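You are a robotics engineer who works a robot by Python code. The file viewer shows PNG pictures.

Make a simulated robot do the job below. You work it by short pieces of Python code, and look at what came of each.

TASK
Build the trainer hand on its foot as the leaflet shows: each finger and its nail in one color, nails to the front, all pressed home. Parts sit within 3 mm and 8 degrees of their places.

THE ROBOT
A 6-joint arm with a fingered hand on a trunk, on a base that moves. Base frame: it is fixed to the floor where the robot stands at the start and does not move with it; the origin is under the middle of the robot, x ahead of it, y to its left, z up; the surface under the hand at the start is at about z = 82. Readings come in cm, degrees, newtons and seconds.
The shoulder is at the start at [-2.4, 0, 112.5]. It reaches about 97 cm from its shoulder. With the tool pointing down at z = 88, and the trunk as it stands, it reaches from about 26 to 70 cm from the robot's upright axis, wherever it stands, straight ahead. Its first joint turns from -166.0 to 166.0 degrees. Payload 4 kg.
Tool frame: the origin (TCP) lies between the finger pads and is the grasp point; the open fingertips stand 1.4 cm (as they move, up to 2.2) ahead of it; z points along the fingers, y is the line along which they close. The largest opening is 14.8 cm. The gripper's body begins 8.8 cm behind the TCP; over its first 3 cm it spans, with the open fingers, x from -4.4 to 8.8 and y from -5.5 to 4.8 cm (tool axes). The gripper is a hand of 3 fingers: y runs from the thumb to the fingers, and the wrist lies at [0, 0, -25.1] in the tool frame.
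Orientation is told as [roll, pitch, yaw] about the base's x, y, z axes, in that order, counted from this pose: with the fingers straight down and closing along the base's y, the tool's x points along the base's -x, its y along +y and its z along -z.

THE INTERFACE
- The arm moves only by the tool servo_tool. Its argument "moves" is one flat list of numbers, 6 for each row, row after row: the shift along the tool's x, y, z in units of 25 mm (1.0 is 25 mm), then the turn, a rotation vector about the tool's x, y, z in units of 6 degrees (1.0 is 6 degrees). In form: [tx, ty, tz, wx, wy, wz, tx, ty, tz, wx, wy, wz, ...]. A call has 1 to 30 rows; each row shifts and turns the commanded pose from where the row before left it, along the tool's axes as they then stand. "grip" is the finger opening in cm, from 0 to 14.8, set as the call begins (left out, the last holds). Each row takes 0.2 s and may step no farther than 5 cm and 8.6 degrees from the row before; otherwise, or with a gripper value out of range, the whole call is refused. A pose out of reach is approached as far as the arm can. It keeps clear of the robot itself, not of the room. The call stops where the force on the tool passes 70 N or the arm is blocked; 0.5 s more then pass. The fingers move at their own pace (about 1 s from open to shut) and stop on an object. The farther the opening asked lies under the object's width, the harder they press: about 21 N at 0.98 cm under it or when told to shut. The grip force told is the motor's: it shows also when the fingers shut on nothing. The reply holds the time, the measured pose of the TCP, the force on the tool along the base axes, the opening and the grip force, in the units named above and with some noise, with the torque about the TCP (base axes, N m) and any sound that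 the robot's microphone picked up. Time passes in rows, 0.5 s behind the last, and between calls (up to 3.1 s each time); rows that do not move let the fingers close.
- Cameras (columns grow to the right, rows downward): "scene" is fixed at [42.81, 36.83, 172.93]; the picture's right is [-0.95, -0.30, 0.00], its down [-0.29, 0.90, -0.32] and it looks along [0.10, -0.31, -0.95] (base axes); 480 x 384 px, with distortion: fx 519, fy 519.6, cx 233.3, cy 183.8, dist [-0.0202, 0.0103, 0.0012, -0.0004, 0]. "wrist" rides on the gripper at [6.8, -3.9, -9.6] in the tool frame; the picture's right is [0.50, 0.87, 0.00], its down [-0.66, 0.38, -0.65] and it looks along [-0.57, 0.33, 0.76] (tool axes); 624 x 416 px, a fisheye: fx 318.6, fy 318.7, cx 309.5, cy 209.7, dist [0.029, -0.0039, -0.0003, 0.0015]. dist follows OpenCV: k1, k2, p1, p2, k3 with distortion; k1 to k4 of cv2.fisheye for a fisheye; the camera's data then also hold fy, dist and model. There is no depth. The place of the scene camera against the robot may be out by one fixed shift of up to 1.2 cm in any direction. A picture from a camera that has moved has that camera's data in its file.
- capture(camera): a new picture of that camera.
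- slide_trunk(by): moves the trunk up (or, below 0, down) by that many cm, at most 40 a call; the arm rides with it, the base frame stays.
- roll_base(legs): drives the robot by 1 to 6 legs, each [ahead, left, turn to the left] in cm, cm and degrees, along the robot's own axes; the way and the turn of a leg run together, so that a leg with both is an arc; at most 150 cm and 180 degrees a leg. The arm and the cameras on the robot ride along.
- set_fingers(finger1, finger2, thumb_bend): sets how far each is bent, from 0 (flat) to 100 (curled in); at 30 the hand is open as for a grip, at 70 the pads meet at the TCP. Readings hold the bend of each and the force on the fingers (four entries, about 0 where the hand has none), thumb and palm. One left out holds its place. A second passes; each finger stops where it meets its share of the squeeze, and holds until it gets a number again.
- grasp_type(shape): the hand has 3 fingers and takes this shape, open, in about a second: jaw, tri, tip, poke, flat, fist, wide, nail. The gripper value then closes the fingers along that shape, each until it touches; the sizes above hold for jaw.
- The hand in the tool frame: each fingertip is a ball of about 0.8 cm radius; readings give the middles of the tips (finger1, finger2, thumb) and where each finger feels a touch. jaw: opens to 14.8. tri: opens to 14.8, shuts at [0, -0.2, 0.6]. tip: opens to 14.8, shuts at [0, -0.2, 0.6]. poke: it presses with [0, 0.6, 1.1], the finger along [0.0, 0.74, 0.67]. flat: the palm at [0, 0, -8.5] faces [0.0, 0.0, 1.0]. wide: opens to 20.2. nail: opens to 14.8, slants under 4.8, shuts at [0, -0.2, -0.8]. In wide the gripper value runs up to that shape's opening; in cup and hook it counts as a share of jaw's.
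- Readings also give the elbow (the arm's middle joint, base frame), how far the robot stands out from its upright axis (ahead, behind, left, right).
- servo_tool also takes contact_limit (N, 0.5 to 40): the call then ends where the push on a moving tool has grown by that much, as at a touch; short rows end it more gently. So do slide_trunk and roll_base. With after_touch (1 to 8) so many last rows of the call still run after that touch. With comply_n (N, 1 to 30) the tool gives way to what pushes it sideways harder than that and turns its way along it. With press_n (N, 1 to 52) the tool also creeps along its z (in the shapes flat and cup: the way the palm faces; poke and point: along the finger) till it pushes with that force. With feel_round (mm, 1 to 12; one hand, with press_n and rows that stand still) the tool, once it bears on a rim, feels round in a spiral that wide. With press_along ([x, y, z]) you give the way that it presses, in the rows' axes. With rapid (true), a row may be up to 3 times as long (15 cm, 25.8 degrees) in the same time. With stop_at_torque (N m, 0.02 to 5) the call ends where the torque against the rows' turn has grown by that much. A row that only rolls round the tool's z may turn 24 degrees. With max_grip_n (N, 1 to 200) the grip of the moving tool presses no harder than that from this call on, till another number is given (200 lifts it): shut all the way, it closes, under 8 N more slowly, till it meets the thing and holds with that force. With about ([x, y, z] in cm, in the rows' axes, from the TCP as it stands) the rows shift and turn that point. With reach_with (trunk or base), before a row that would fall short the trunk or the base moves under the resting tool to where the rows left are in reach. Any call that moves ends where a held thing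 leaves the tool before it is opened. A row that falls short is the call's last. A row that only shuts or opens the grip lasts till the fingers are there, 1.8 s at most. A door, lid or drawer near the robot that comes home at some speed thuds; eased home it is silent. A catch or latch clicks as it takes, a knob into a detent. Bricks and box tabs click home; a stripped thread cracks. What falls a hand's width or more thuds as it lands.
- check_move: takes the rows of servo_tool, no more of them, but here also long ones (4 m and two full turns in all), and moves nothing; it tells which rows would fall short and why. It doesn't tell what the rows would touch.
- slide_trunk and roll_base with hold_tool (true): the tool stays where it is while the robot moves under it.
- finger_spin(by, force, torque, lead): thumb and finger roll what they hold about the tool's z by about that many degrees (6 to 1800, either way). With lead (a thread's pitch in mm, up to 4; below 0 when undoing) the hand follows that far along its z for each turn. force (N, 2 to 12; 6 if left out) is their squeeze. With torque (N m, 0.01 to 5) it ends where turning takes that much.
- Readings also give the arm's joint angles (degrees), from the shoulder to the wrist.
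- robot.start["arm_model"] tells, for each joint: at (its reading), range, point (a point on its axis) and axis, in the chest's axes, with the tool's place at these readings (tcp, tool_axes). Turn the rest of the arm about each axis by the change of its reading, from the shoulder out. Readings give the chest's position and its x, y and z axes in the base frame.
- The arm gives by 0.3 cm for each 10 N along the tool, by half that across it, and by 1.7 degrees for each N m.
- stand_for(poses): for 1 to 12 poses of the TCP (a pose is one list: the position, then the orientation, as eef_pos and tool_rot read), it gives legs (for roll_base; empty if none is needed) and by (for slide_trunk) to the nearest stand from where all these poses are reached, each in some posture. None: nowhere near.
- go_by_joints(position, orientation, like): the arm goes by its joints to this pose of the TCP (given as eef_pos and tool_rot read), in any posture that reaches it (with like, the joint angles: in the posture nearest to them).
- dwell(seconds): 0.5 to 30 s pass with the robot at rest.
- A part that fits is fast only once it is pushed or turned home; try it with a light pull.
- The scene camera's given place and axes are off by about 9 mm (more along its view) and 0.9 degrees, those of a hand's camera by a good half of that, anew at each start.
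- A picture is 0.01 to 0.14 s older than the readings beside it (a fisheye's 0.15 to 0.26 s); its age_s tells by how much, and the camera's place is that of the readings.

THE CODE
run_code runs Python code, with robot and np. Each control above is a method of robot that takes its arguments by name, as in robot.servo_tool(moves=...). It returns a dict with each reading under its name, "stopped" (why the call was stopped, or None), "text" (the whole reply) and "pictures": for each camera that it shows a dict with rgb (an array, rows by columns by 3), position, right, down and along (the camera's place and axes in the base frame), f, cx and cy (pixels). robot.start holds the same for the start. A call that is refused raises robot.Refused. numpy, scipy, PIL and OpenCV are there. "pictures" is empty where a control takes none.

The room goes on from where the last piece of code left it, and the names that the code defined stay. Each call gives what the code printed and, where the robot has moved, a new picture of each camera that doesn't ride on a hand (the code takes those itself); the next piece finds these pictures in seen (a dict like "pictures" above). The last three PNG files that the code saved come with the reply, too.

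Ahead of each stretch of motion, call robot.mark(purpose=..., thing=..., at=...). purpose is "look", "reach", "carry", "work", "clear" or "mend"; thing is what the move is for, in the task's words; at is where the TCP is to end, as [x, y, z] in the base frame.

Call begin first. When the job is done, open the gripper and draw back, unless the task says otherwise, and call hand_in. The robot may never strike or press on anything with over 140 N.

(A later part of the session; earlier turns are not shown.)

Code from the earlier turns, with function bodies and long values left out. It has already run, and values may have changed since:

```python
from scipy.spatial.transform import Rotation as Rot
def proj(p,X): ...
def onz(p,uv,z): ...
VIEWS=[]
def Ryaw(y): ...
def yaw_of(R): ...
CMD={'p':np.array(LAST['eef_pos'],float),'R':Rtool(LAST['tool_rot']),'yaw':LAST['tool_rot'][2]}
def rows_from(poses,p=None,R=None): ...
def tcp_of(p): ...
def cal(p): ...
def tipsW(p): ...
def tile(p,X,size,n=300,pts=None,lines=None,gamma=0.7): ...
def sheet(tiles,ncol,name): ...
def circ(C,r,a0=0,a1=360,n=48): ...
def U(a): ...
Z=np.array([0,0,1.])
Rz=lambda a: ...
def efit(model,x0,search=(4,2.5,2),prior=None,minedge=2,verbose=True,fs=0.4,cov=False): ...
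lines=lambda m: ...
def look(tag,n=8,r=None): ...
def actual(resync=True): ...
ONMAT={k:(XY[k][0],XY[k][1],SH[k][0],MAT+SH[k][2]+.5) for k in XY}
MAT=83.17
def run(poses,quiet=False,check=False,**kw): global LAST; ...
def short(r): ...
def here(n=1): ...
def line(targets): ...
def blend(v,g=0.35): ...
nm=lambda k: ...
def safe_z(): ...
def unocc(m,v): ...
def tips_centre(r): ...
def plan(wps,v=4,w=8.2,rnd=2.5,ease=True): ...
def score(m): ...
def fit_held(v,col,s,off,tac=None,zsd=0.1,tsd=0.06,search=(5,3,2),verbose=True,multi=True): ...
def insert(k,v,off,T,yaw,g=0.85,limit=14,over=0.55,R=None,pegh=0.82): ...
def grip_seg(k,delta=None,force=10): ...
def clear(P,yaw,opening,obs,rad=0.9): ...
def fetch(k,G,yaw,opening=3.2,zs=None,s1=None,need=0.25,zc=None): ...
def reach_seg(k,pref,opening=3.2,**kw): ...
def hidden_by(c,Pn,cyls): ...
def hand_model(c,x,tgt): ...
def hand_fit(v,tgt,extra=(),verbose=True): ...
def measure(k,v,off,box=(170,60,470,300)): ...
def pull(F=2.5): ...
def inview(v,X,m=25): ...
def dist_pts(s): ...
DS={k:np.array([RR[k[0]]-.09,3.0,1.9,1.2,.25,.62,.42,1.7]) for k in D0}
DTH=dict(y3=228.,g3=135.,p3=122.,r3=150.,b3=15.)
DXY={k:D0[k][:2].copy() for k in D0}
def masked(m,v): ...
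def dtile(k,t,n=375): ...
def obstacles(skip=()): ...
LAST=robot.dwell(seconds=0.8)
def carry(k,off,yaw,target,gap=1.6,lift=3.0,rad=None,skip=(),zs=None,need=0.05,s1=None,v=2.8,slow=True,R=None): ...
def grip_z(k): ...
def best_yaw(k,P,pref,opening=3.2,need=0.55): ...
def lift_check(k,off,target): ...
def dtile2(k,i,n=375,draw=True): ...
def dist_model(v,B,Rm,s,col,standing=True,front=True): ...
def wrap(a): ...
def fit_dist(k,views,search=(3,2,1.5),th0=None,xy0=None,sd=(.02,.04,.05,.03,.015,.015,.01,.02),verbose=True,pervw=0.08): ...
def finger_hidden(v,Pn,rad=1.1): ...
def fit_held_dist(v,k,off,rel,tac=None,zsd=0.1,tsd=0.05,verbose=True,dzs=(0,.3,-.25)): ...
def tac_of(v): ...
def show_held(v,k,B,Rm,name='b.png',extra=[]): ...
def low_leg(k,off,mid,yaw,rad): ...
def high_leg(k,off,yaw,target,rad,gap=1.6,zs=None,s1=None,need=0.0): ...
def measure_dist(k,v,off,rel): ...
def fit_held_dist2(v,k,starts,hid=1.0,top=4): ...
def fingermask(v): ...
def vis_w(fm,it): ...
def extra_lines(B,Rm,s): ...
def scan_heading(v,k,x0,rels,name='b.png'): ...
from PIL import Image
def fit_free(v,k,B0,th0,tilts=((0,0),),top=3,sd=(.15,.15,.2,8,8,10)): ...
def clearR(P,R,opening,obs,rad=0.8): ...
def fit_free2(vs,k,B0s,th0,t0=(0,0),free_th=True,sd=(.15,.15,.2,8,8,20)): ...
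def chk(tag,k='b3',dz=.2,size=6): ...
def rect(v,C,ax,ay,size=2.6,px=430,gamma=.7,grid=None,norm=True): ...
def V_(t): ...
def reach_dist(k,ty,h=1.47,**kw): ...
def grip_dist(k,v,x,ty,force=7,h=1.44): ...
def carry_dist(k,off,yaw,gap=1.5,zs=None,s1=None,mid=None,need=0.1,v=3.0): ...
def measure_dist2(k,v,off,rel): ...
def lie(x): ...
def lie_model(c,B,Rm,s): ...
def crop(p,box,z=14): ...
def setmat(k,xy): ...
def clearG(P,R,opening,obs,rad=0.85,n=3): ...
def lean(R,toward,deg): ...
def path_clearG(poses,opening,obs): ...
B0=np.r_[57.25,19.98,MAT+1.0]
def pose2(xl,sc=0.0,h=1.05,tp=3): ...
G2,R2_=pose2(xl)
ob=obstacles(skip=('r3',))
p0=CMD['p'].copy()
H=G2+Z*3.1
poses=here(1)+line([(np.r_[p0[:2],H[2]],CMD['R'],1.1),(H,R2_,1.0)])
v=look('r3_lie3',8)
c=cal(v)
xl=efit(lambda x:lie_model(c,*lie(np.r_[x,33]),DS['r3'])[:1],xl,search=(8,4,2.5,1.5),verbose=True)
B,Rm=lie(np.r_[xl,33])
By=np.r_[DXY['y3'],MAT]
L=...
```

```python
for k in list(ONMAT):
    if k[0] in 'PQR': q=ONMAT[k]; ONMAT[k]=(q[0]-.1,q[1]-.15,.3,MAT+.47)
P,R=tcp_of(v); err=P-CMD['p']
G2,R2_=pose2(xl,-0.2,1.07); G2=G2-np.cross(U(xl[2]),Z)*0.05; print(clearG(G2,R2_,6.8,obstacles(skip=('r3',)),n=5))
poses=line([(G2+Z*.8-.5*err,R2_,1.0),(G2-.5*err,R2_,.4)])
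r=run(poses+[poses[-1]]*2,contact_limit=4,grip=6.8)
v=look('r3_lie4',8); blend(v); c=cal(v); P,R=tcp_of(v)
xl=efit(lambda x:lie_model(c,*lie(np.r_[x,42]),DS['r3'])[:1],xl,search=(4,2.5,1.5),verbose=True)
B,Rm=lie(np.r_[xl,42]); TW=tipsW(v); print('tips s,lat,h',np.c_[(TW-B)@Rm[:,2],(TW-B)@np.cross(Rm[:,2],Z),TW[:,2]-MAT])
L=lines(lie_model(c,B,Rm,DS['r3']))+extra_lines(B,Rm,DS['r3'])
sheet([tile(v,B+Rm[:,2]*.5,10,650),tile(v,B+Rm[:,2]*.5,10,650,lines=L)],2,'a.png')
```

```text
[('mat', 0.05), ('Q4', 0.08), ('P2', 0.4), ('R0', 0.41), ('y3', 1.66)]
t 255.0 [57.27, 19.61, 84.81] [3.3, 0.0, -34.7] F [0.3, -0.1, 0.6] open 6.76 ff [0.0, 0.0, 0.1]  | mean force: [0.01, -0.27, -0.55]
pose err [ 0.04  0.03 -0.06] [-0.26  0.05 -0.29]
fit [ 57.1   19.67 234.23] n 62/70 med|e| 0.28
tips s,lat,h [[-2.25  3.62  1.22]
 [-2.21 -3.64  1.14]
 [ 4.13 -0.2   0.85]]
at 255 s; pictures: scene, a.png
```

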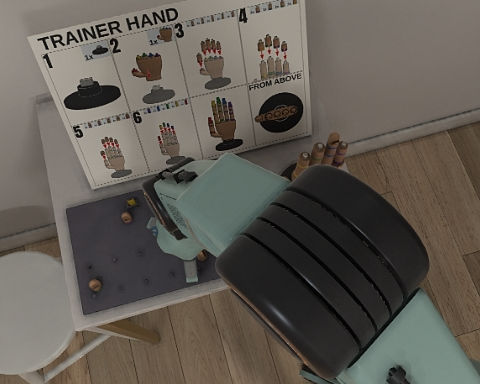

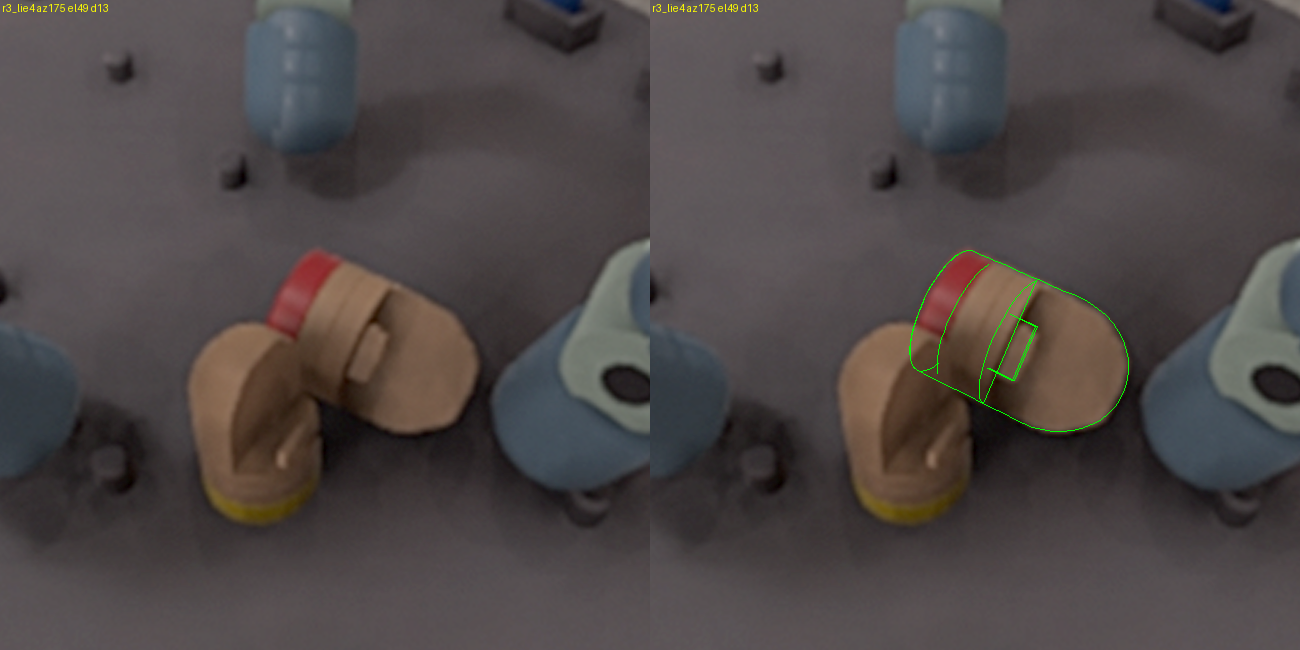

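```python
r=run(here(1),grip=2.7,max_grip_n=4); r=run(here(2)); print(LAST['grasp_force'],LAST['fingertips'],LAST['bend'])
v=look('r3_lie5',8); c=cal(v); P,R=tcp_of(v)
x0=xl+np.r_[-U(xl[2])[:2]*1.7,0]
def showlie(v,x0,roll=42):
    c=cal(v); fm=fingermask(v)
    def M(x): 
        it=lie_model(c,*lie(np.r_[x,roll]),DS['r3'])[0]; return [it[:4]+(w,)]
    w=vis_w(fm,lie_model(c,*lie(np.r_[x0,roll]),DS['r3'])[0])*1.0
    x=efit(M,x0,search=(7,4,2.5,1.5),verbose=True)
    B,Rm=lie(np.r_[x,roll]); TW=tipsW(v); print('tips s,lat,h',np.c_[(TW-B)@Rm[:,2],(TW-B)@np.cross(Rm[:,2],Z),TW[:,2]-MAT])
    L=lines(lie_model(c,B,Rm,DS['r3']))+extra_lines(B,Rm,DS['r3'])
    sheet([tile(v,B+Rm[:,2]*1.5,8,650),tile(v,B+Rm[:,2]*1.5,8,650,lines=L)],2,'a.png'); return x
xl=showlie(v,x0)
```

```text
t 257.1 [57.27, 19.61, 84.82] [3.3, 0.0, -34.7] F [1.2, 0.1, 1.3] open 2.69 ff [0.1, 0.0, 0.0]  | mean force: [-0.05, 0.01, 0.15]
t 257.8 [57.27, 19.61, 84.81] [3.3, 0.0, -34.7] F [0.4, 0.4, 0.0] open 2.7 ff [0.1, 0.1, 0.0]  | mean force: [0.18, 0.03, 0.12]
0.0 [[1.76, 1.06, 0.62], [-1.91, 1.09, 0.57], [0.01, -2.16, 0.52]] [63.0, 63.0, 63.0]
fit [ 58.28  20.91 237.11] n 42/70 med|e| 0.20
tips s,lat,h [[ 0.42  1.95  1.07]
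 [ 0.51 -1.72  1.12]
 [ 3.7   0.3   0.99]]
at 258 s; pictures: scene, a.png
```

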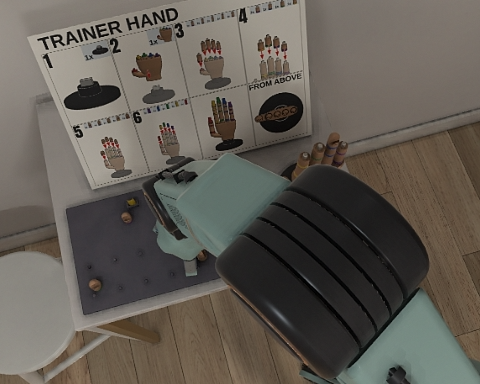

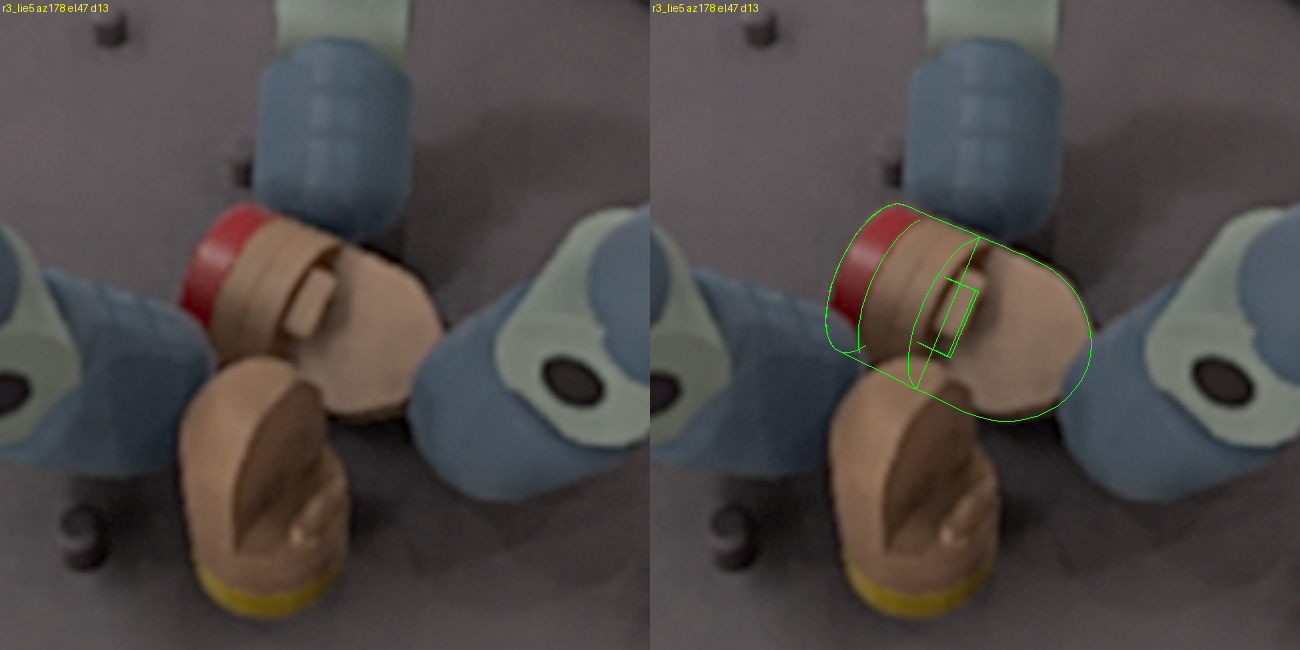

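```python
r=robot.servo_tool(moves=[0]*6,max_grip_n=6) if False else None
LAST=r=robot.set_fingers(thumb_bend=64.3); short(r); print(LAST['fingertips'],LAST['bend'])
LAST=r=robot.set_fingers(finger1=66.2,finger2=66.2); short(r); print(LAST['grasp_force'],LAST['fingertips'],LAST['bend'])
v=look('r3_pinch',8); xl=showlie(v,xl+np.r_[-U(xl[2])[:2]*.2,0],20)
```

```text
t 258.7 [57.27, 19.61, 84.81] [3.3, 0.0, -34.7] F [-0.7, -0.1, 0.3] open 2.01 ff [0.0, 0.0, 0.1]  | mean force: [-0.14, -0.12, 0.09]
[[1.76, 1.06, 0.62], [-1.91, 1.09, 0.57], [0.0, -1.95, 0.54]] [63.0, 63.0, 64.0]
t 259.6 [57.28, 19.61, 84.82] [3.3, 0.0, -34.7] F [1.2, 0.3, -0.1] open 1.83 ff [0.4, 0.7, 0.0]  | mean force: [-0.06, -0.03, 0.1] | touch: [[1.01, 1.06, 0.76], [-1.07, 0.88, 0.83], -]
0.6 [[1.7, 1.0, 0.59], [-1.73, 0.92, 0.58], [0.0, -1.95, 0.54]] [64.0, 64.0, 64.0]
fit [ 58.3   21.22 241.34] n 42/70 med|e| 0.19
tips s,lat,h [[ 0.62  1.78  1.1 ]
 [ 1.06 -1.62  1.11]
 [ 3.73  0.4   0.99]]
at 260 s; pictures: scene, a.png
```

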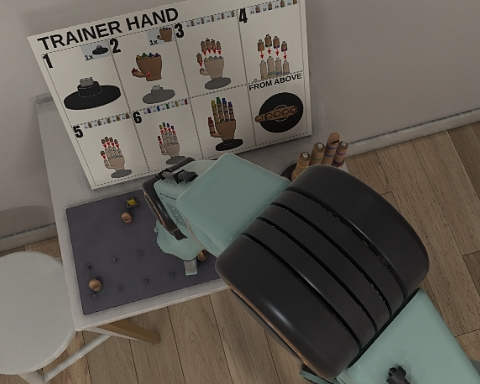

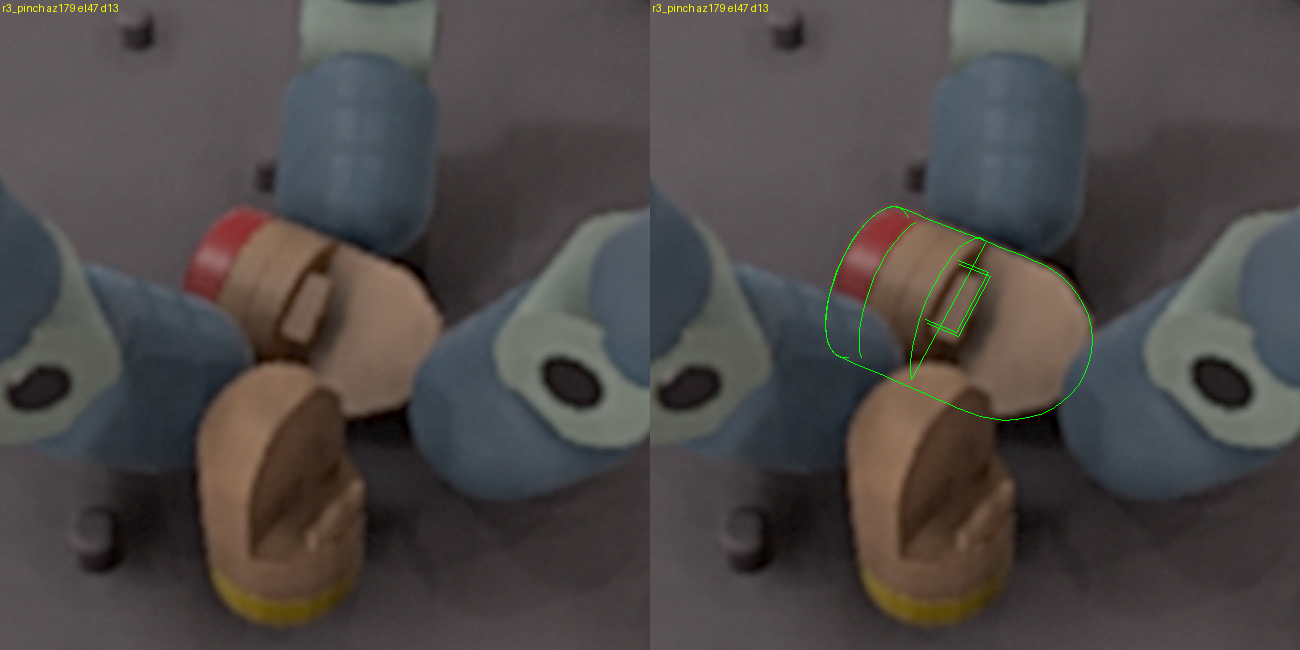

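```python
q=CMD['p']-Z*0.27
r=run(line([(q,CMD['R'],0.14)])+[(q,CMD['R'])]*2,contact_limit=2.5); print(LAST['grasp_force'],LAST['fingertips'],LAST['bend'])
v=look('r3_pinch2',8); xl=showlie(v,xl,20); print(tcp_of(v)[0])
```

```text
t 260.9 [57.18, 19.64, 84.65] [3.4, -0.1, -34.7] F [1.1, 0.1, 1.2] open 1.63 ff [1.2, 1.7, 0.4]  | mean force: [0.77, -0.11, 1.97] | touch: [[1.09, 0.72, 0.69], [-0.97, 0.85, 0.68], [0.15, -1.21, 0.71]]
1.8 [[1.62, 0.8, 0.68], [-1.75, 1.06, 0.75], [0.0, -1.95, 0.54]] [65.0, 64.0, 64.0]
fit [ 58.23  21.16 242.57] n 41/70 med|e| 0.16
tips s,lat,h [[ 0.79  1.75  0.85]
 [ 0.96 -1.63  0.79]
 [ 3.73  0.49  0.83]]
[57.17 19.66 84.65]
at 261 s; pictures: scene, a.png
```

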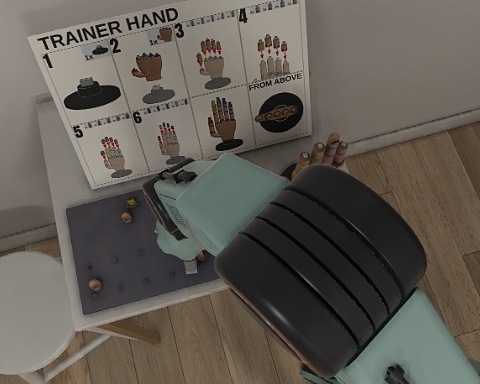

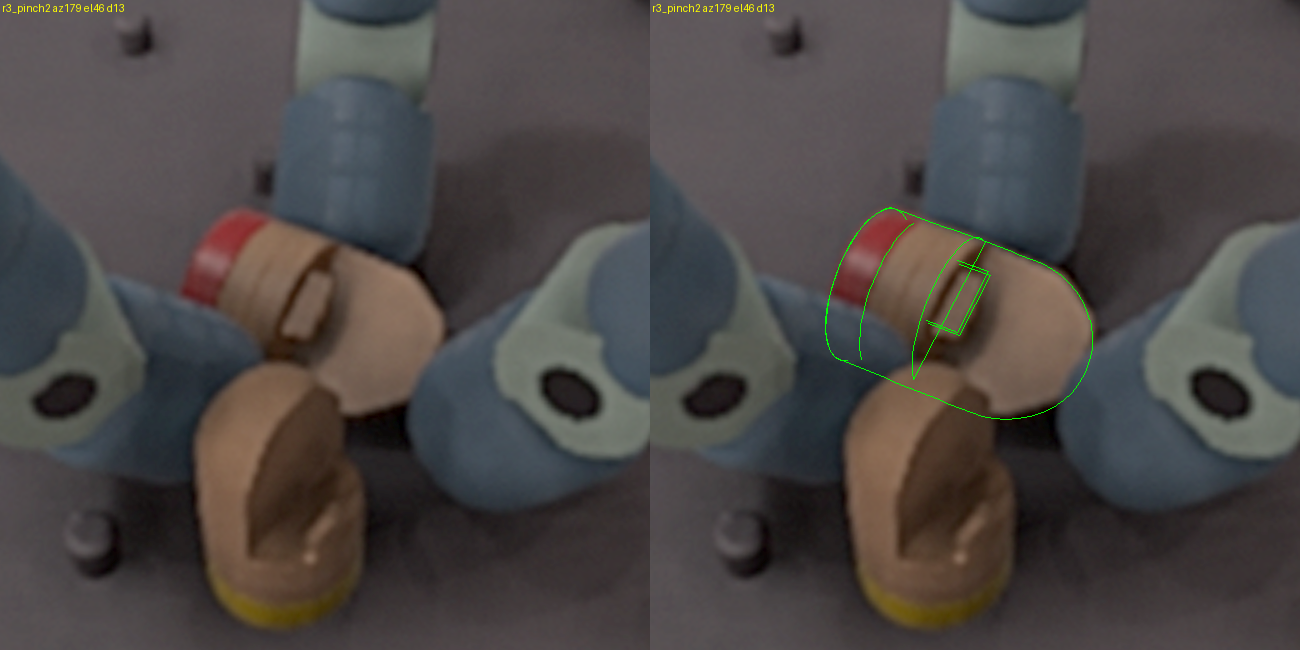

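```python
r=run(line([(CMD['p']+Z*.06,CMD['R'],1)]),max_grip_n=8)
LAST=r=robot.set_fingers(finger1=67,finger2=66.6); short(r); print(LAST['grasp_force'],LAST['fingertips'],LAST['bend'])
v=look('r3_pinch3',8); xl=showlie(v,xl,20); print(tcp_of(v)[0])
```

```text
t 261.6 [57.22, 19.69, 84.69] [3.3, 0.0, -34.7] F [-0.6, 0.1, 0.8] open 1.55 ff [3.4, 2.4, 0.7]  | touch: [[0.79, 0.82, 0.69], [-1.21, 0.87, 0.83], [0.17, -1.19, 0.67]]
t 262.6 [57.27, 19.79, 84.77] [3.3, -0.1, -34.7] F [0.0, -1.0, 1.5] open 1.49 ff [4.0, 4.1, 1.3]  | mean force: [0.02, -0.03, 0.9] | touch: [[0.96, 0.73, 0.82], [-1.0, 0.95, 0.78], [0.07, -1.17, 0.89]]
4.4 [[1.39, 0.62, 0.79], [-1.64, 0.97, 0.68], [0.0, -1.84, 0.67]] [65.0, 64.0, 65.0]
fit [ 58.28  21.19 244.33] n 42/70 med|e| 0.18
tips s,lat,h [[ 0.8   1.56  0.83]
 [ 0.94 -1.48  0.96]
 [ 3.45  0.57  0.81]]
[57.28 19.81 84.76]
at 263 s; pictures: scene, a.png
```

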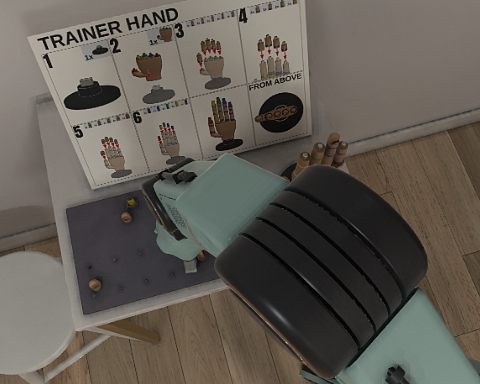

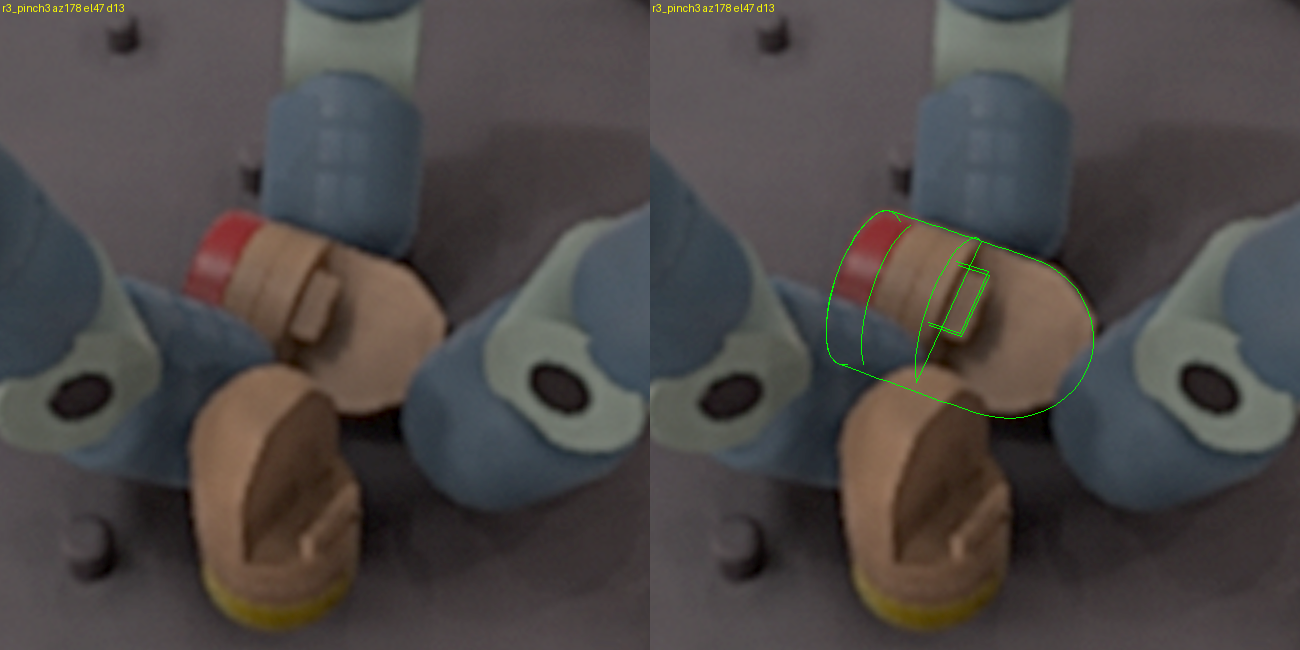

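```python
P,R=tcp_of(v); blend(v,.5); B,Rm=lie(np.r_[xl,20]); B=B-Z*0.1
Bt=R.T@(B-P); Rt=R.T@Rm; pin=np.array([-0.1,0.8,0.72]); print(Bt,Rt[:,2])
def lowest(Pq,Rq):
    Q=np.r_[dist_pts(DS['r3']),circ([0,0,0],1.02,-180,180,40)]; return ((Q@Rt.T+Bt)@Rq.T+Pq)[:,2].min()
def tpose(xy,h,psi,th): Rq=lean(Ryaw(psi),psi+90,th); return np.r_[xy,MAT+h]-Rq@pin,Rq
p0=CMD['p']+CMD['R']@pin; psi0=-34.7; print(p0-[0,0,MAT])
LAM=90; XY=np.array([63.6,18.2]); psi1=LAM-90; TH=68
poses=line([(CMD['p']+Z*0.5+[.05,0,0],CMD['R'],0.25),(CMD['p']+Z*1.2+[.3,0,0],CMD['R'],0.45)]); n0=len(poses)
xy0=p0[:2]+[.3,0]; h0=p0[2]-MAT+1.2; N=16
for i in range(1,N+1):
    t=i/N; s=np.clip(t/0.62,0,1); s=s*s*(3-2*s); u_=np.clip((t-.15)/.85,0,1); u_=0.5*u_+0.5*u_*u_*(3-2*u_)
    poses.append(tpose(xy0+(XY-xy0)*s,h0+0.1*t,psi0+(psi1-psi0)*s,-3.3+(TH+3.3)*u_))
ob=obstacles(skip=('r3',)); pr=(CMD['p'],CMD['R'])
for q,Q in poses: print(np.round(q,1),'step %.1f'%np.degrees(Rot.from_matrix(pr[1].T@Q).magnitude()),clearG(q,Q,2.0,ob,n=2),'low %.2f'%(lowest(q,Q)-MAT)); pr=(q,Q)
q,Q=poses[-1]; dn=lowest(q,Q)-MAT+.1; print('final',clearG(q-Z*dn,Q,2.0,ob,n=4),clearG(q-Z*dn,Q,3.2,ob,n=4),'axis',Q@Rt[:,2],np.degrees(np.arccos((Q@Rt[:,2])[2])))
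print(robot.check_move(moves=rows_from(poses))['text'])
```

```text
pose err [0.07 0.11 0.13] [-0.19 -0.05 -0.17]
[-0.03  1.66  0.76] [-0.16 -0.99 -0.06]
[57.81 20.38  0.85]
[57.3 19.7 84.9] step 0.0 [('mat', 0.19), ('R1', 0.28)] low 0.00
[57.3 19.7 85. ] step 0.0 [('R1', 0.36), ('mat', 0.36)] low 0.17
[57.3 19.7 85.2] step 0.0 [('y3', 0.4), ('R1', 0.45)] low 0.33
[57.4 19.7 85.5] step 0.0 [('y3', 0.5), ('R1', 0.64)] low 0.68
[57.5 19.7 85.9] step 0.0 [('y3', 0.6), ('R1', 0.89)] low 1.03
[57.7 19.7 85.9] step 1.1 [('y3', 0.67), ('R1', 0.82)] low 1.04
[58.2 19.5 85.9] step 2.7 [('R1', 0.76), ('y3', 0.89)] low 1.05
[58.8 19.2 85.9] step 4.3 [('R1', 0.92), ('y3', 1.29)] low 1.03
[59.7 18.9 86. ] step 6.1 [('R0', 1.29), ('mat', 1.39)] low 0.98
[60.6 18.6 86.1] step 7.0 [('mat', 1.39), ('R0', 1.55)] low 0.93
[61.5 18.4 86.1] step 7.5 [('mat', 1.38), ('R0', 1.45)] low 0.88
[62.3 18.1 86.2] step 7.6 [('mat', 1.37), ('R0', 1.42)] low 0.83
[62.9 18.  86.3] step 7.4 [('mat', 1.37), ('R0', 1.58)] low 0.80
[63.4 17.9 86.3] step 7.0 [('mat', 1.36), ('R0', 1.72)] low 0.78
[63.5 18.  86.3] step 6.6 [('mat', 1.34), ('R0', 1.69)] low 0.77
[63.5 18.1 86.4] step 6.4 [('mat', 1.33), ('R0', 1.58)] low 0.79
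[63.5 18.2 86.4] step 6.1 [('mat', 1.32), ('R0', 1.45)] low 0.81
[63.5 18.3 86.4] step 5.6 [('R0', 1.31), ('mat', 1.31)] low 0.85
[63.5 18.4 86.4] step 5.0 [('R0', 1.17), ('mat', 1.31)] low 0.89
[63.5 18.5 86.3] step 4.2 [('R0', 1.05), ('P3', 1.19)] low 0.94
[63.5 18.6 86.3] step 3.2 [('P3', 0.92), ('R0', 0.95)] low 0.97
final [('R0', -0.11), ('P3', 0.04), ('mat', 0.1), ('P6', 0.7)] [('R0', -0.17), ('P3', -0.13), ('mat', -0.05), ('P6', 0.47)] axis [ 0.16 -0.32  0.94] 20.701741252144
every row is in reach
fingertips at the last pose, as now bent (base frame): [[62.0, 18.0, 85.4], [65.0, 18.2, 85.1], [63.4, 17.2, 87.8]]
at 263 s; pictures: scene
```

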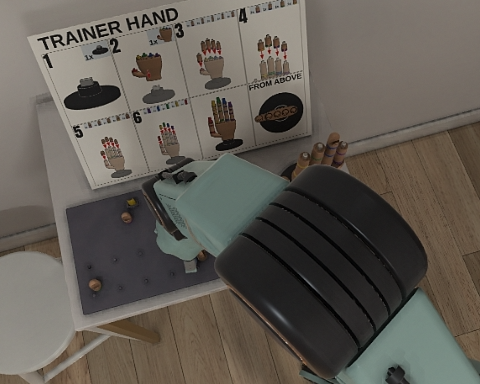

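```python
res=[]
ob2={k:q for k,q in ob.items() if np.hypot(q[0]-63,q[1]-20)<22}
for lam in (70,80,90,100,110):
    for X in np.arange(60.5,66.1,.5):
        for Y in np.arange(15.5,19.6,.5):
            q,Q=tpose(np.array([X,Y]),1.1,lam-90,68); c1=[t for t in clearG(q,Q,3.0,ob2,n=2) if t[0]!='mat'][0]
            dmin=min(np.hypot(X-o[0],Y-o[1])-o[2] for o in ob2.values())
            c2=[t for t in clearG(np.r_[X,Y,MAT+1.4],Ryaw(lam-20-240),3.3,ob2,n=2) if t[0]!='mat'][0]
            res.append((min(c1[1],c2[1],dmin-2.2),lam,X,Y,c1,c2,round(dmin,1)))
res.sort(key=lambda t:-t[0])
for t in res[:12]: print(t)
```

```text
(0.61, 100, np.float64(64.0), np.float64(16.5), ('P4', 0.61), ('ynb', 0.64), np.float64(3.4))
(0.59, 90, np.float64(63.0), np.float64(16.5), ('P4', 0.59), ('bna', 0.88), np.float64(4.0))
(0.58, 90, np.float64(62.5), np.float64(16.5), ('P4', 0.58), ('R0', 0.72), np.float64(4.0))
(0.57, 100, np.float64(64.0), np.float64(17.0), ('R0', 0.57), ('ynb', 0.9), np.float64(3.8))
(0.53, 90, np.float64(63.0), np.float64(17.0), ('P3', 0.53), ('R0', 0.6), np.float64(3.7))
(0.52, 100, np.float64(63.5), np.float64(16.0), ('R2', 0.52), ('ynb', 0.86), np.float64(3.3))
(0.5, 80, np.float64(61.5), np.float64(16.0), ('R1', 0.5), ('bnb', 0.59), np.float64(4.3))
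(0.5, 90, np.float64(62.5), np.float64(16.0), ('P4', 0.61), ('bna', 0.5), np.float64(4.0))
(0.49, 70, np.float64(61.0), np.float64(16.0), ('R1', 0.49), ('bnb', 0.96), np.float64(3.8))
(0.49, 100, np.float64(64.0), np.float64(16.0), ('P4', 0.77), ('ynb', 0.49), np.float64(3.0))
(0.48, 80, np.float64(62.5), np.float64(16.5), ('P3', 0.51), ('bna', 0.48), np.float64(4.0))
(0.48, 90, np.float64(63.5), np.float64(16.5), ('R0', 0.48), ('bna', 0.92), np.float64(3.7))
at 263 s; pictures: none, as the robot has not moved
```

```python
LAM=90; XY=np.array([62.8,16.6]); psi1=LAM-90; TH=68
lift=line([(CMD['p']+Z*0.5+[.05,0,0],CMD['R'],0.25),(CMD['p']+Z*1.3+[.3,0,0],CMD['R'],0.45)]); poses=[]
h0=p0[2]-MAT+1.3; N=17
for i in range(1,N+1):
    t=i/N; s=np.clip(t/0.62,0,1); s=s*s*(3-2*s); u_=np.clip((t-.15)/.85,0,1); u_=0.5*u_+0.5*u_*u_*(3-2*u_)
    poses.append(tpose(xy0+(XY-xy0)*s,h0-0.15*t*t,psi0+(psi1-psi0)*s,-3.3+(TH+3.3)*u_))
print(path_clearG(poses,2.0,ob),min(lowest(q,Q)-MAT for q,Q in poses))
robot.mark(purpose='mend',thing=nm('r3'),at=(poses[-1][0]-Z*.9).tolist())
r=run(lift); print(LAST['fingertips'])
if not r['stopped'] and min(r['finger forces'][:2])>2:
    r=run(poses+[poses[-1]]*2,check=True); print(LAST['grasp_force'],LAST['fingertips'],LAST['bend'])
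v=look('r3_tilt',8); P,R=tcp_of(v); Bw=P+R@Bt; Rw=R@Rt
L=lines(lie_model(cal(v),Bw,Rw,DS['r3']))+extra_lines(Bw,Rw,DS['r3'])
sheet([tile(v,Bw+Rw[:,2]*1.3,8,650),tile(v,Bw+Rw[:,2]*1.3,8,650,lines=L)],2,'a.png')
```

```text
('y3', 0.63) 0.746676695824064
t 264.1 [57.41, 19.62, 86.14] [3.3, -0.1, -34.7] F [0.0, 0.1, -0.5] open 1.5 ff [3.6, 3.5, 0.9]  | touch: [[0.89, 0.68, 0.76], [-0.97, 0.87, 0.88], [0.07, -1.21, 0.77]]
[[1.38, 0.84, 0.89], [-1.64, 0.97, 0.68], [0.0, -1.84, 0.67]]
t 267.9 [62.51, 16.9, 86.25] [-68.3, 0.0, -0.2] F [0.6, 0.3, -0.2] open 1.5 ff [3.6, 3.5, 0.8]  | mean force: [0.01, -0.1, 0.56] | touch: [[0.86, 0.65, 0.86], [-1.08, 0.98, 0.76], [-0.08, -1.22, 0.89]]
3.8 [[1.38, 0.84, 0.89], [-1.64, 0.97, 0.68], [-0.04, -1.87, 0.68]] [65.0, 64.0, 65.0]
at 268 s; pictures: scene, a.png
```

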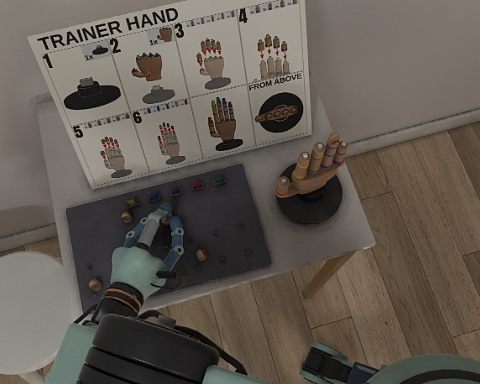

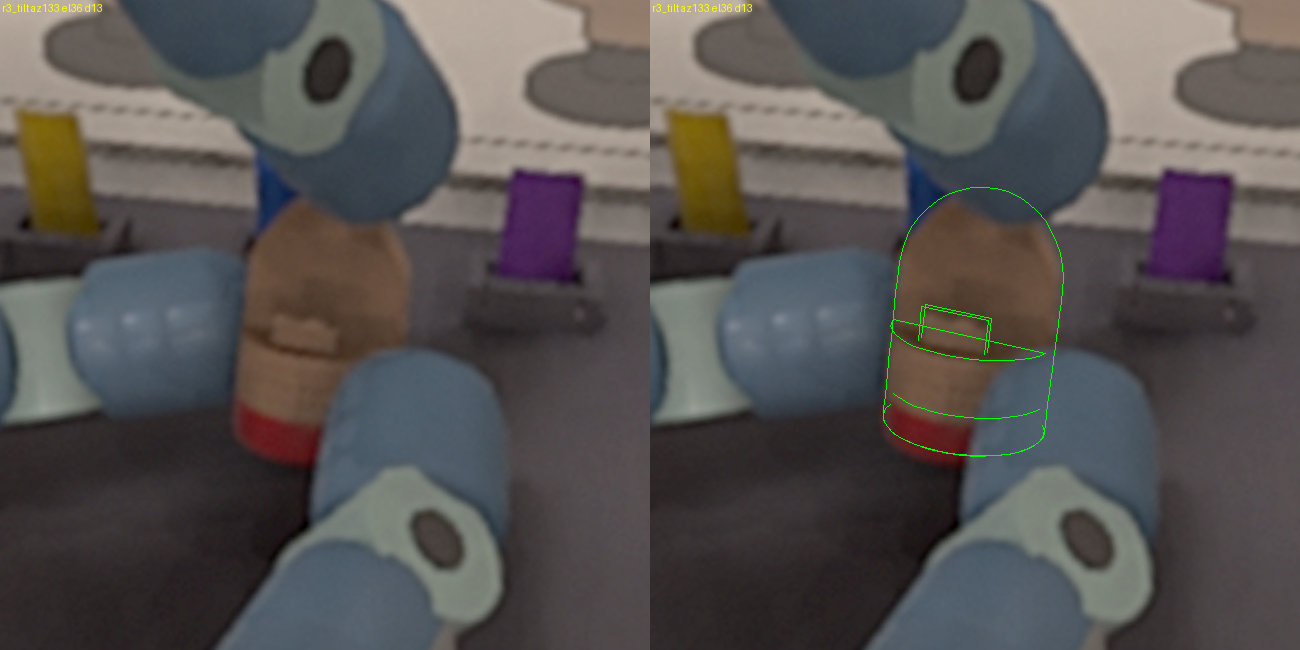

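```python
print('lowest',lowest(P,R)-MAT); z0=P[2]
r=run(line([(CMD['p']-Z*0.5,CMD['R'],0.3),(CMD['p']-Z*1.3,CMD['R'],0.16)]),contact_limit=2)
v=look('r3_down',8); P,R=tcp_of(v); Bw=P+R@Bt; Rw=R@Rt; print('down',z0-P[2],'lowest',lowest(P,R)-MAT,clearG(P,R,2.0,ob))
L=lines(lie_model(cal(v),Bw,Rw,DS['r3']))+extra_lines(Bw,Rw,DS['r3'])
sheet([tile(v,Bw+Rw[:,2]*1.3,8,650,gamma=.7),tile(v,Bw+Rw[:,2]*1.3,8,650,lines=L)],2,'a.png')
```

```text
lowest 0.8831102038198395
t 269.9 [62.66, 16.98, 85.08] [-68.3, 0.0, -0.2] F [0.8, 0.5, 1.9] open 1.5 ff [3.8, 3.6, 1.4] STOP stopped in row 7: the force on the tool changed by as much a | touch: [[0.91, 0.77, 0.81], [-1.02, 0.81, 0.82], [0.06, -1.36, 0.89]]
down 1.143362415966564 lowest -0.26066306672883854 [('mat', -0.1), ('P4', 0.33), ('R2', 0.61)]
at 270 s; pictures: scene, a.png
```

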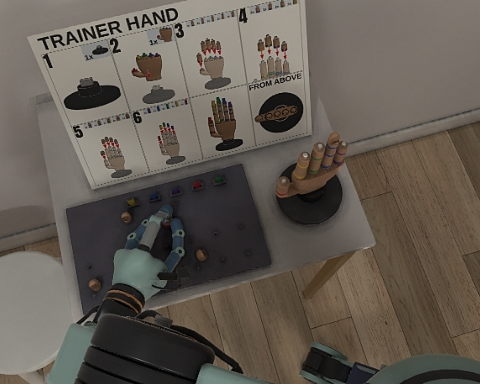

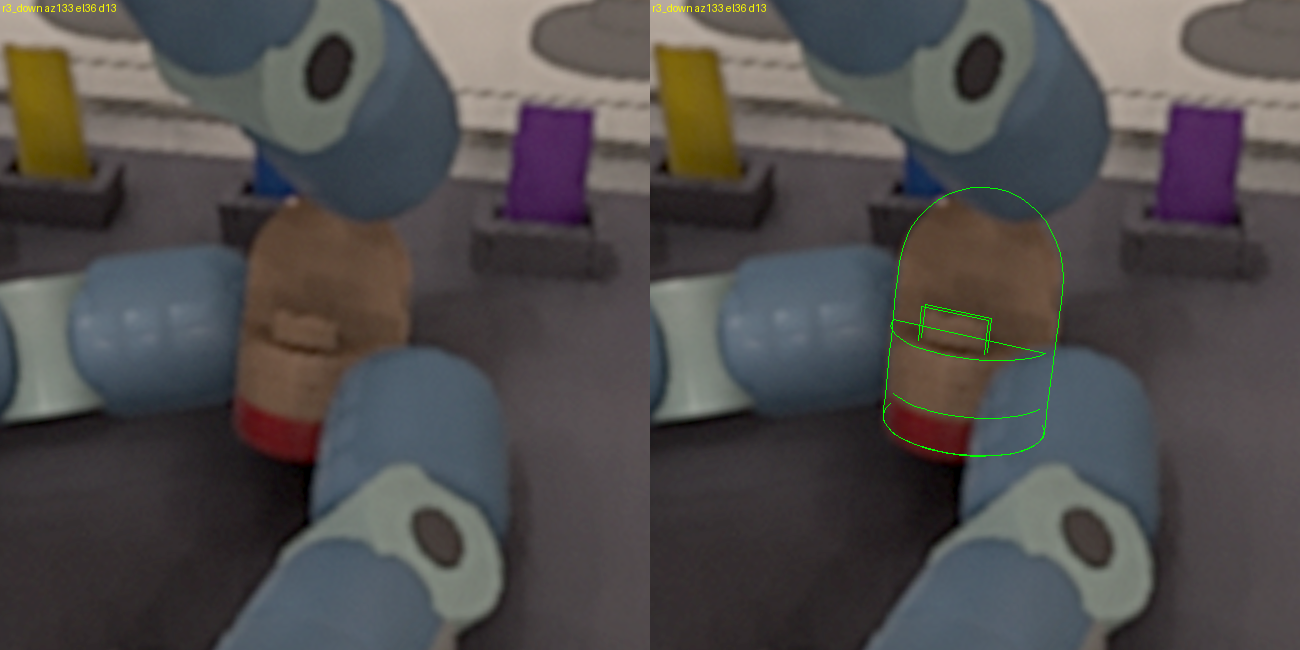

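```python
q=CMD['p']+Z*0.25
r=run([(q,CMD['R'])]*4,grip=3.2)
v=look('r3_stand',8); P,R=tcp_of(v)
sheet([tile(v,Bw+Rw[:,2]*1.3,8,650,gamma=.8)],1,'a.png')
```

```text
t 271.1 [62.59, 16.96, 85.42] [-68.3, 0.0, -0.2] F [0.1, 0.1, 0.2] open 3.13 ff [0.0, 0.0, 0.0]  | mean force: [0.08, -0.14, 0.19]
at 271 s; pictures: scene, a.png
```

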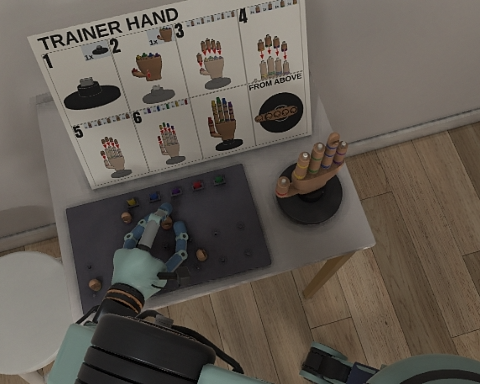

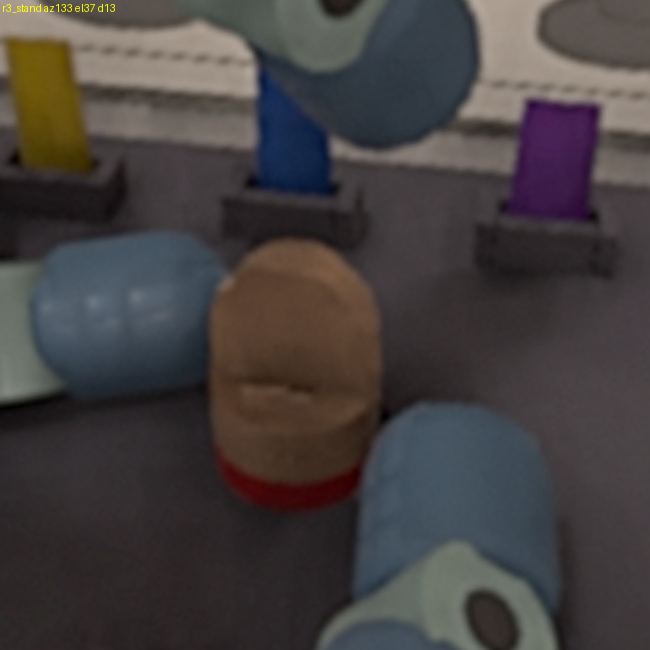

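```python
c=cal(v); k='r3'; b0=onz(c,proj(c,(Bw+Rw[:,2]*1.3)[None])[0],MAT+1.3)
x=efit(lambda x:dist_model(c,np.r_[x,MAT],Rz(112),DS[k],k[0])[:5],np.array([62.4,16.9]),search=(12,8,4),verbose=True)
x=fit_dist(k,[v],xy0=x,th0=112,search=(4,2.5,1.5),pervw=1e-3)
Bs=np.r_[x[:2],MAT]; sheet([tile(v,Bs+Z*1.5,4.2,650,gamma=.7),tile(v,Bs+Z*1.5,4.2,650,lines=lines(dist_model(c,Bs,Rz(x[2]),x[3:11],k[0]))+extra_lines(Bs,Rz(x[2]),x[3:11]))],2,'a.png')
Image.fromarray(np.clip(v['rgb'],0,255).astype(np.uint8)).resize((1248,832),Image.LANCZOS).save('b.png')
```

```text
fit [62.5  17.35] n 73/76 med|e| 0.50
r3 xy [62.49 17.39] theta 116.5 shape [0.98 2.99 1.81 1.2  0.21 0.63 0.42 1.61] score 75
at 271 s; pictures: a.png, b.png
```

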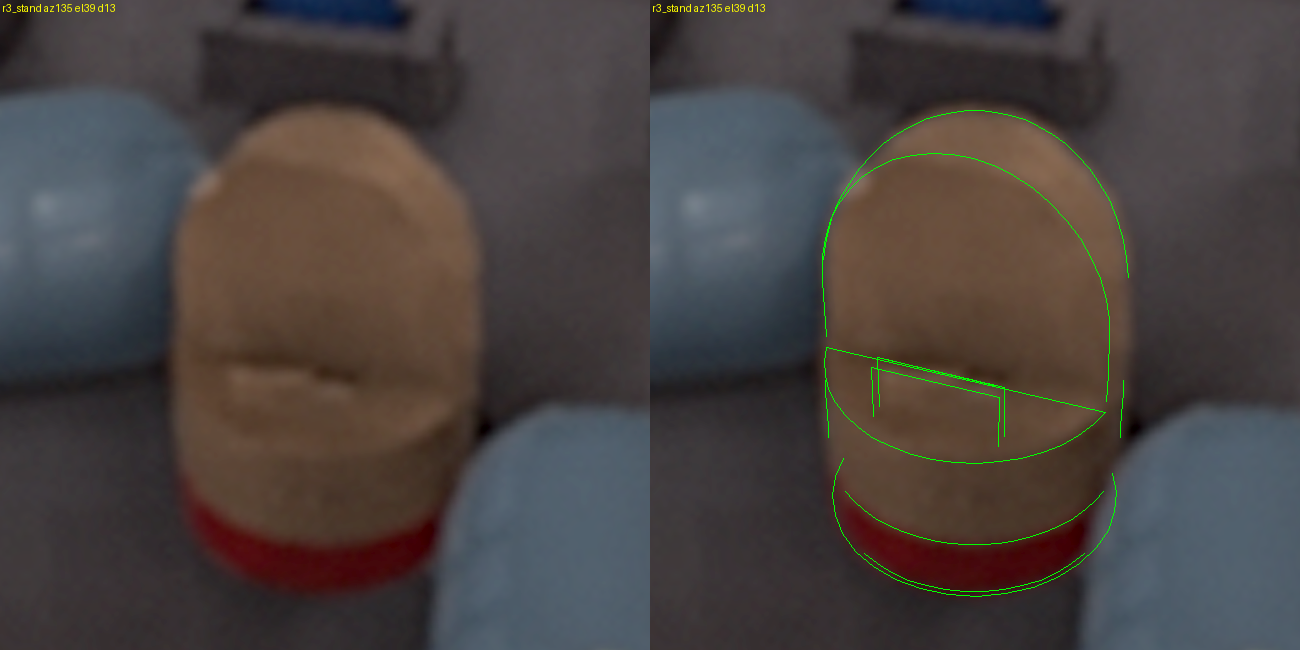

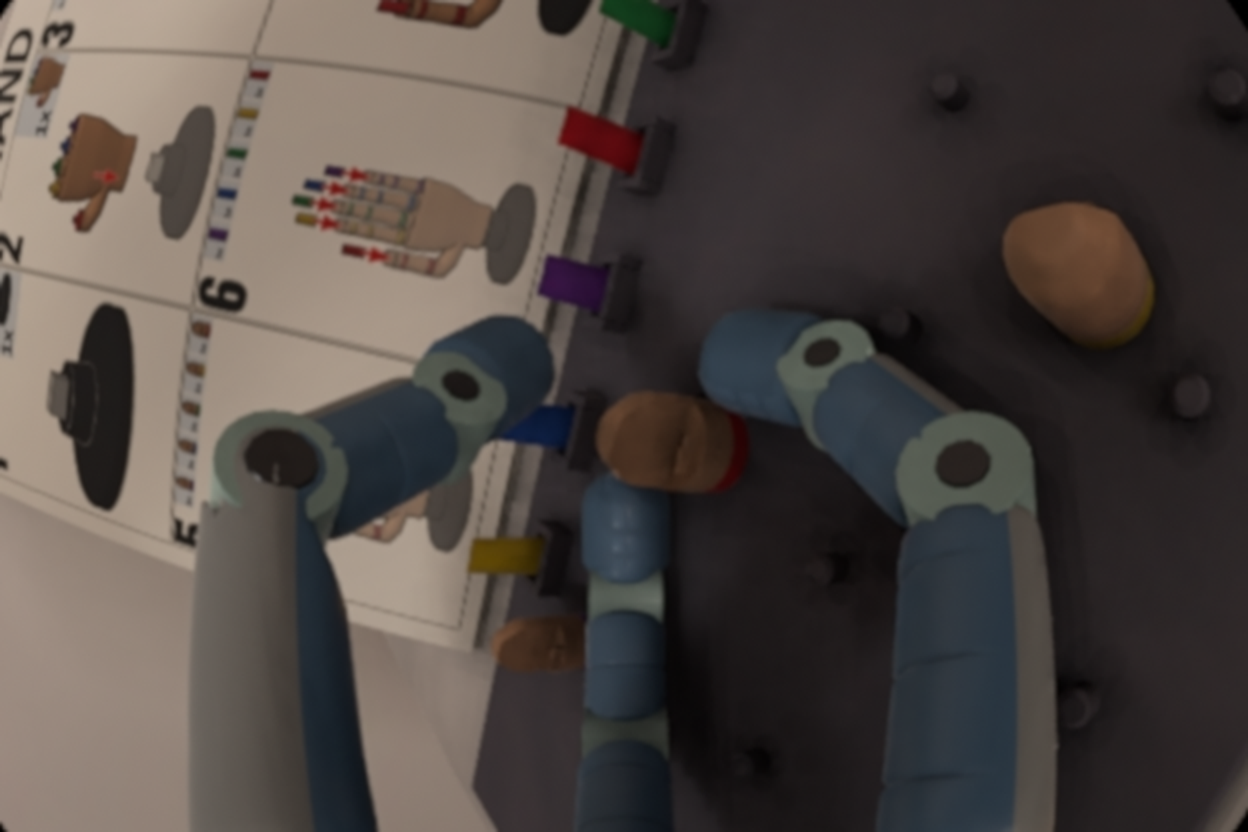

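```python
setmat('r3',(62.5,17.33)); DTH['r3']=119.0; blend(v,.5)
G=np.r_[DXY['r3'],MAT+1.45]; yp=DTH['r3']-240; R0_=CMD['R'].copy(); Rg=Ryaw(yp); rv=Rot.from_matrix(R0_.T@Rg).as_rotvec(); p0=CMD['p'].copy()
N=18; poses=[(p0+Z*.7,R0_),(p0+Z*1.7,R0_)]
for i in range(1,N+1):
    t=i/N; s=min(1,t*1.0); z=p0[2]+1.7+(MAT+5.3-p0[2]-1.7)*min(1,t*4)
    poses.append((np.r_[p0[:2]+(G[:2]-p0[:2])*min(1,t*1.5),z-0.3*max(0,t-.85)/.15],R0_@Rot.from_rotvec(rv*s).as_matrix()))
poses+=[(G+Z*h,Rg) for h in (2.4,1.3,.5,0,0,0)]
ob=obstacles(); print(np.degrees(np.linalg.norm(rv))/N,[clearG(q,Q,3.4,ob,n=1)[0] for q,Q in poses])
print(robot.check_move(moves=rows_from(poses))['text'])
```

```text
pose err [-0.11  0.01  0.07] [0.3  0.25 0.13]
7.3188913645729405 [('r3', 0.24), ('r3', 0.25), ('r3', 0.15), ('r3', 0.11), ('r3', 0.15), ('r3', 0.28), ('r3t', 0.32), ('r3t', 0.29), ('r3', 0.29), ('r3', 0.33), ('r3', 0.41), ('r3', 0.53), ('r3', 0.67), ('r3', 0.83), ('r3', 0.99), ('r3t', 1.16), ('r3t', 1.33), ('r3t', 1.45), ('r3t', 1.55), ('r3t', 1.64), ('r3', 0.9), ('r3', 0.68), ('mat', 0.55), ('mat', 0.05), ('mat', 0.05), ('mat', 0.05)]
every row is in reach
fingertips at the last pose, as now bent (base frame): [[64.6, 18.4, 84.0], [62.4, 14.8, 84.1], [60.4, 18.5, 84.1]]
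at 271 s; pictures: scene
```

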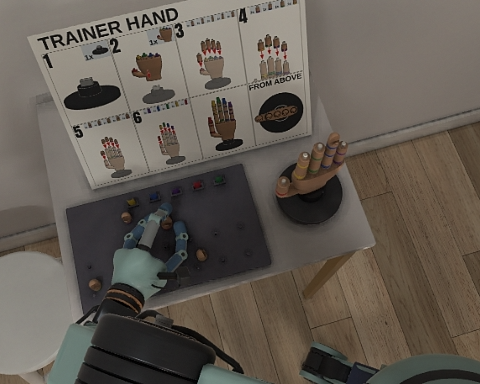

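```python
poses=[(p0+Z*.7,R0_),(p0+Z*1.9,R0_),(p0+Z*3.1,R0_)]
for i in range(1,N+1):
    t=i/N; z=MAT+6.2-1.3*t*t
    poses.append((np.r_[p0[:2]+(G[:2]-p0[:2])*min(1,t*1.5),z],R0_@Rot.from_rotvec(rv*t).as_matrix()))
poses+=[(G+Z*h,Rg) for h in (2.4,1.3,.5,0.05,0.05,0.05)]
print([clearG(q,Q,3.4,ob,n=1)[0] for q,Q in poses[:8]])
robot.mark(purpose='reach',thing=nm('r3'),at=G.tolist())
r=run(poses,grip=3.5,check=True); CMD['yaw']=yp
def see_dist(k):
    v=look(k+'_pre',8); blend(v); c=cal(v)
    x=efit(lambda x:dist_model(c,np.r_[x,MAT],Rz(DTH[k]),DS[k],k[0])[:5],DXY[k],search=(7,3),verbose=False)
    x=fit_dist(k,[v],xy0=x,search=(4,2.5,1.5),pervw=1e-3)
    d=x[:2]-tcp_of(v)[0][:2]; print('offset from tcp',d,'from map',x[:2]-DXY[k],'theta change',x[2]-DTH[k],'yaw now',yaw_of(tcp_of(v)[1])[2],'height',tcp_of(v)[0][2]-MAT)
    B=np.r_[x[:2],MAT]; sheet([tile(v,B+Z*1.5,4.2,650),tile(v,B+Z*1.5,4.2,650,lines=lines(dist_model(c,B,Rz(x[2]),x[3:11],k[0]))+extra_lines(B,Rz(x[2]),x[3:11]))],2,'a.png')
    return v,x
v,x=see_dist('r3')
```

```text
[('r3', 0.24), ('r3', 0.29), ('r3t', 1.02), ('r3t', 1.4), ('r3t', 1.21), ('r3t', 1.05), ('r3t', 0.9), ('r3t', 0.8)]
t 276.6 [62.27, 17.33, 84.58] [-0.1, -0.1, -121.2] F [-0.1, 0.4, 0.6] open 3.28 ff [0.1, 0.1, 0.0]  | mean force: [0.13, -0.47, 0.43]
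pose err [-0.21 -0.05 -0.04] [ 0.12 -0.14  0.2 ]
r3 xy [62.51 16.72] theta 119.8 shape [1.02 3.03 1.86 1.2  0.2  0.63 0.42 1.61] score 86
offset from tcp [ 0.22 -0.56] from map [ 0.01 -0.61] theta change 0.8493677859411122 yaw now -121.20100682294084 height 1.4555854365430747
at 277 s; pictures: scene, a.png
```

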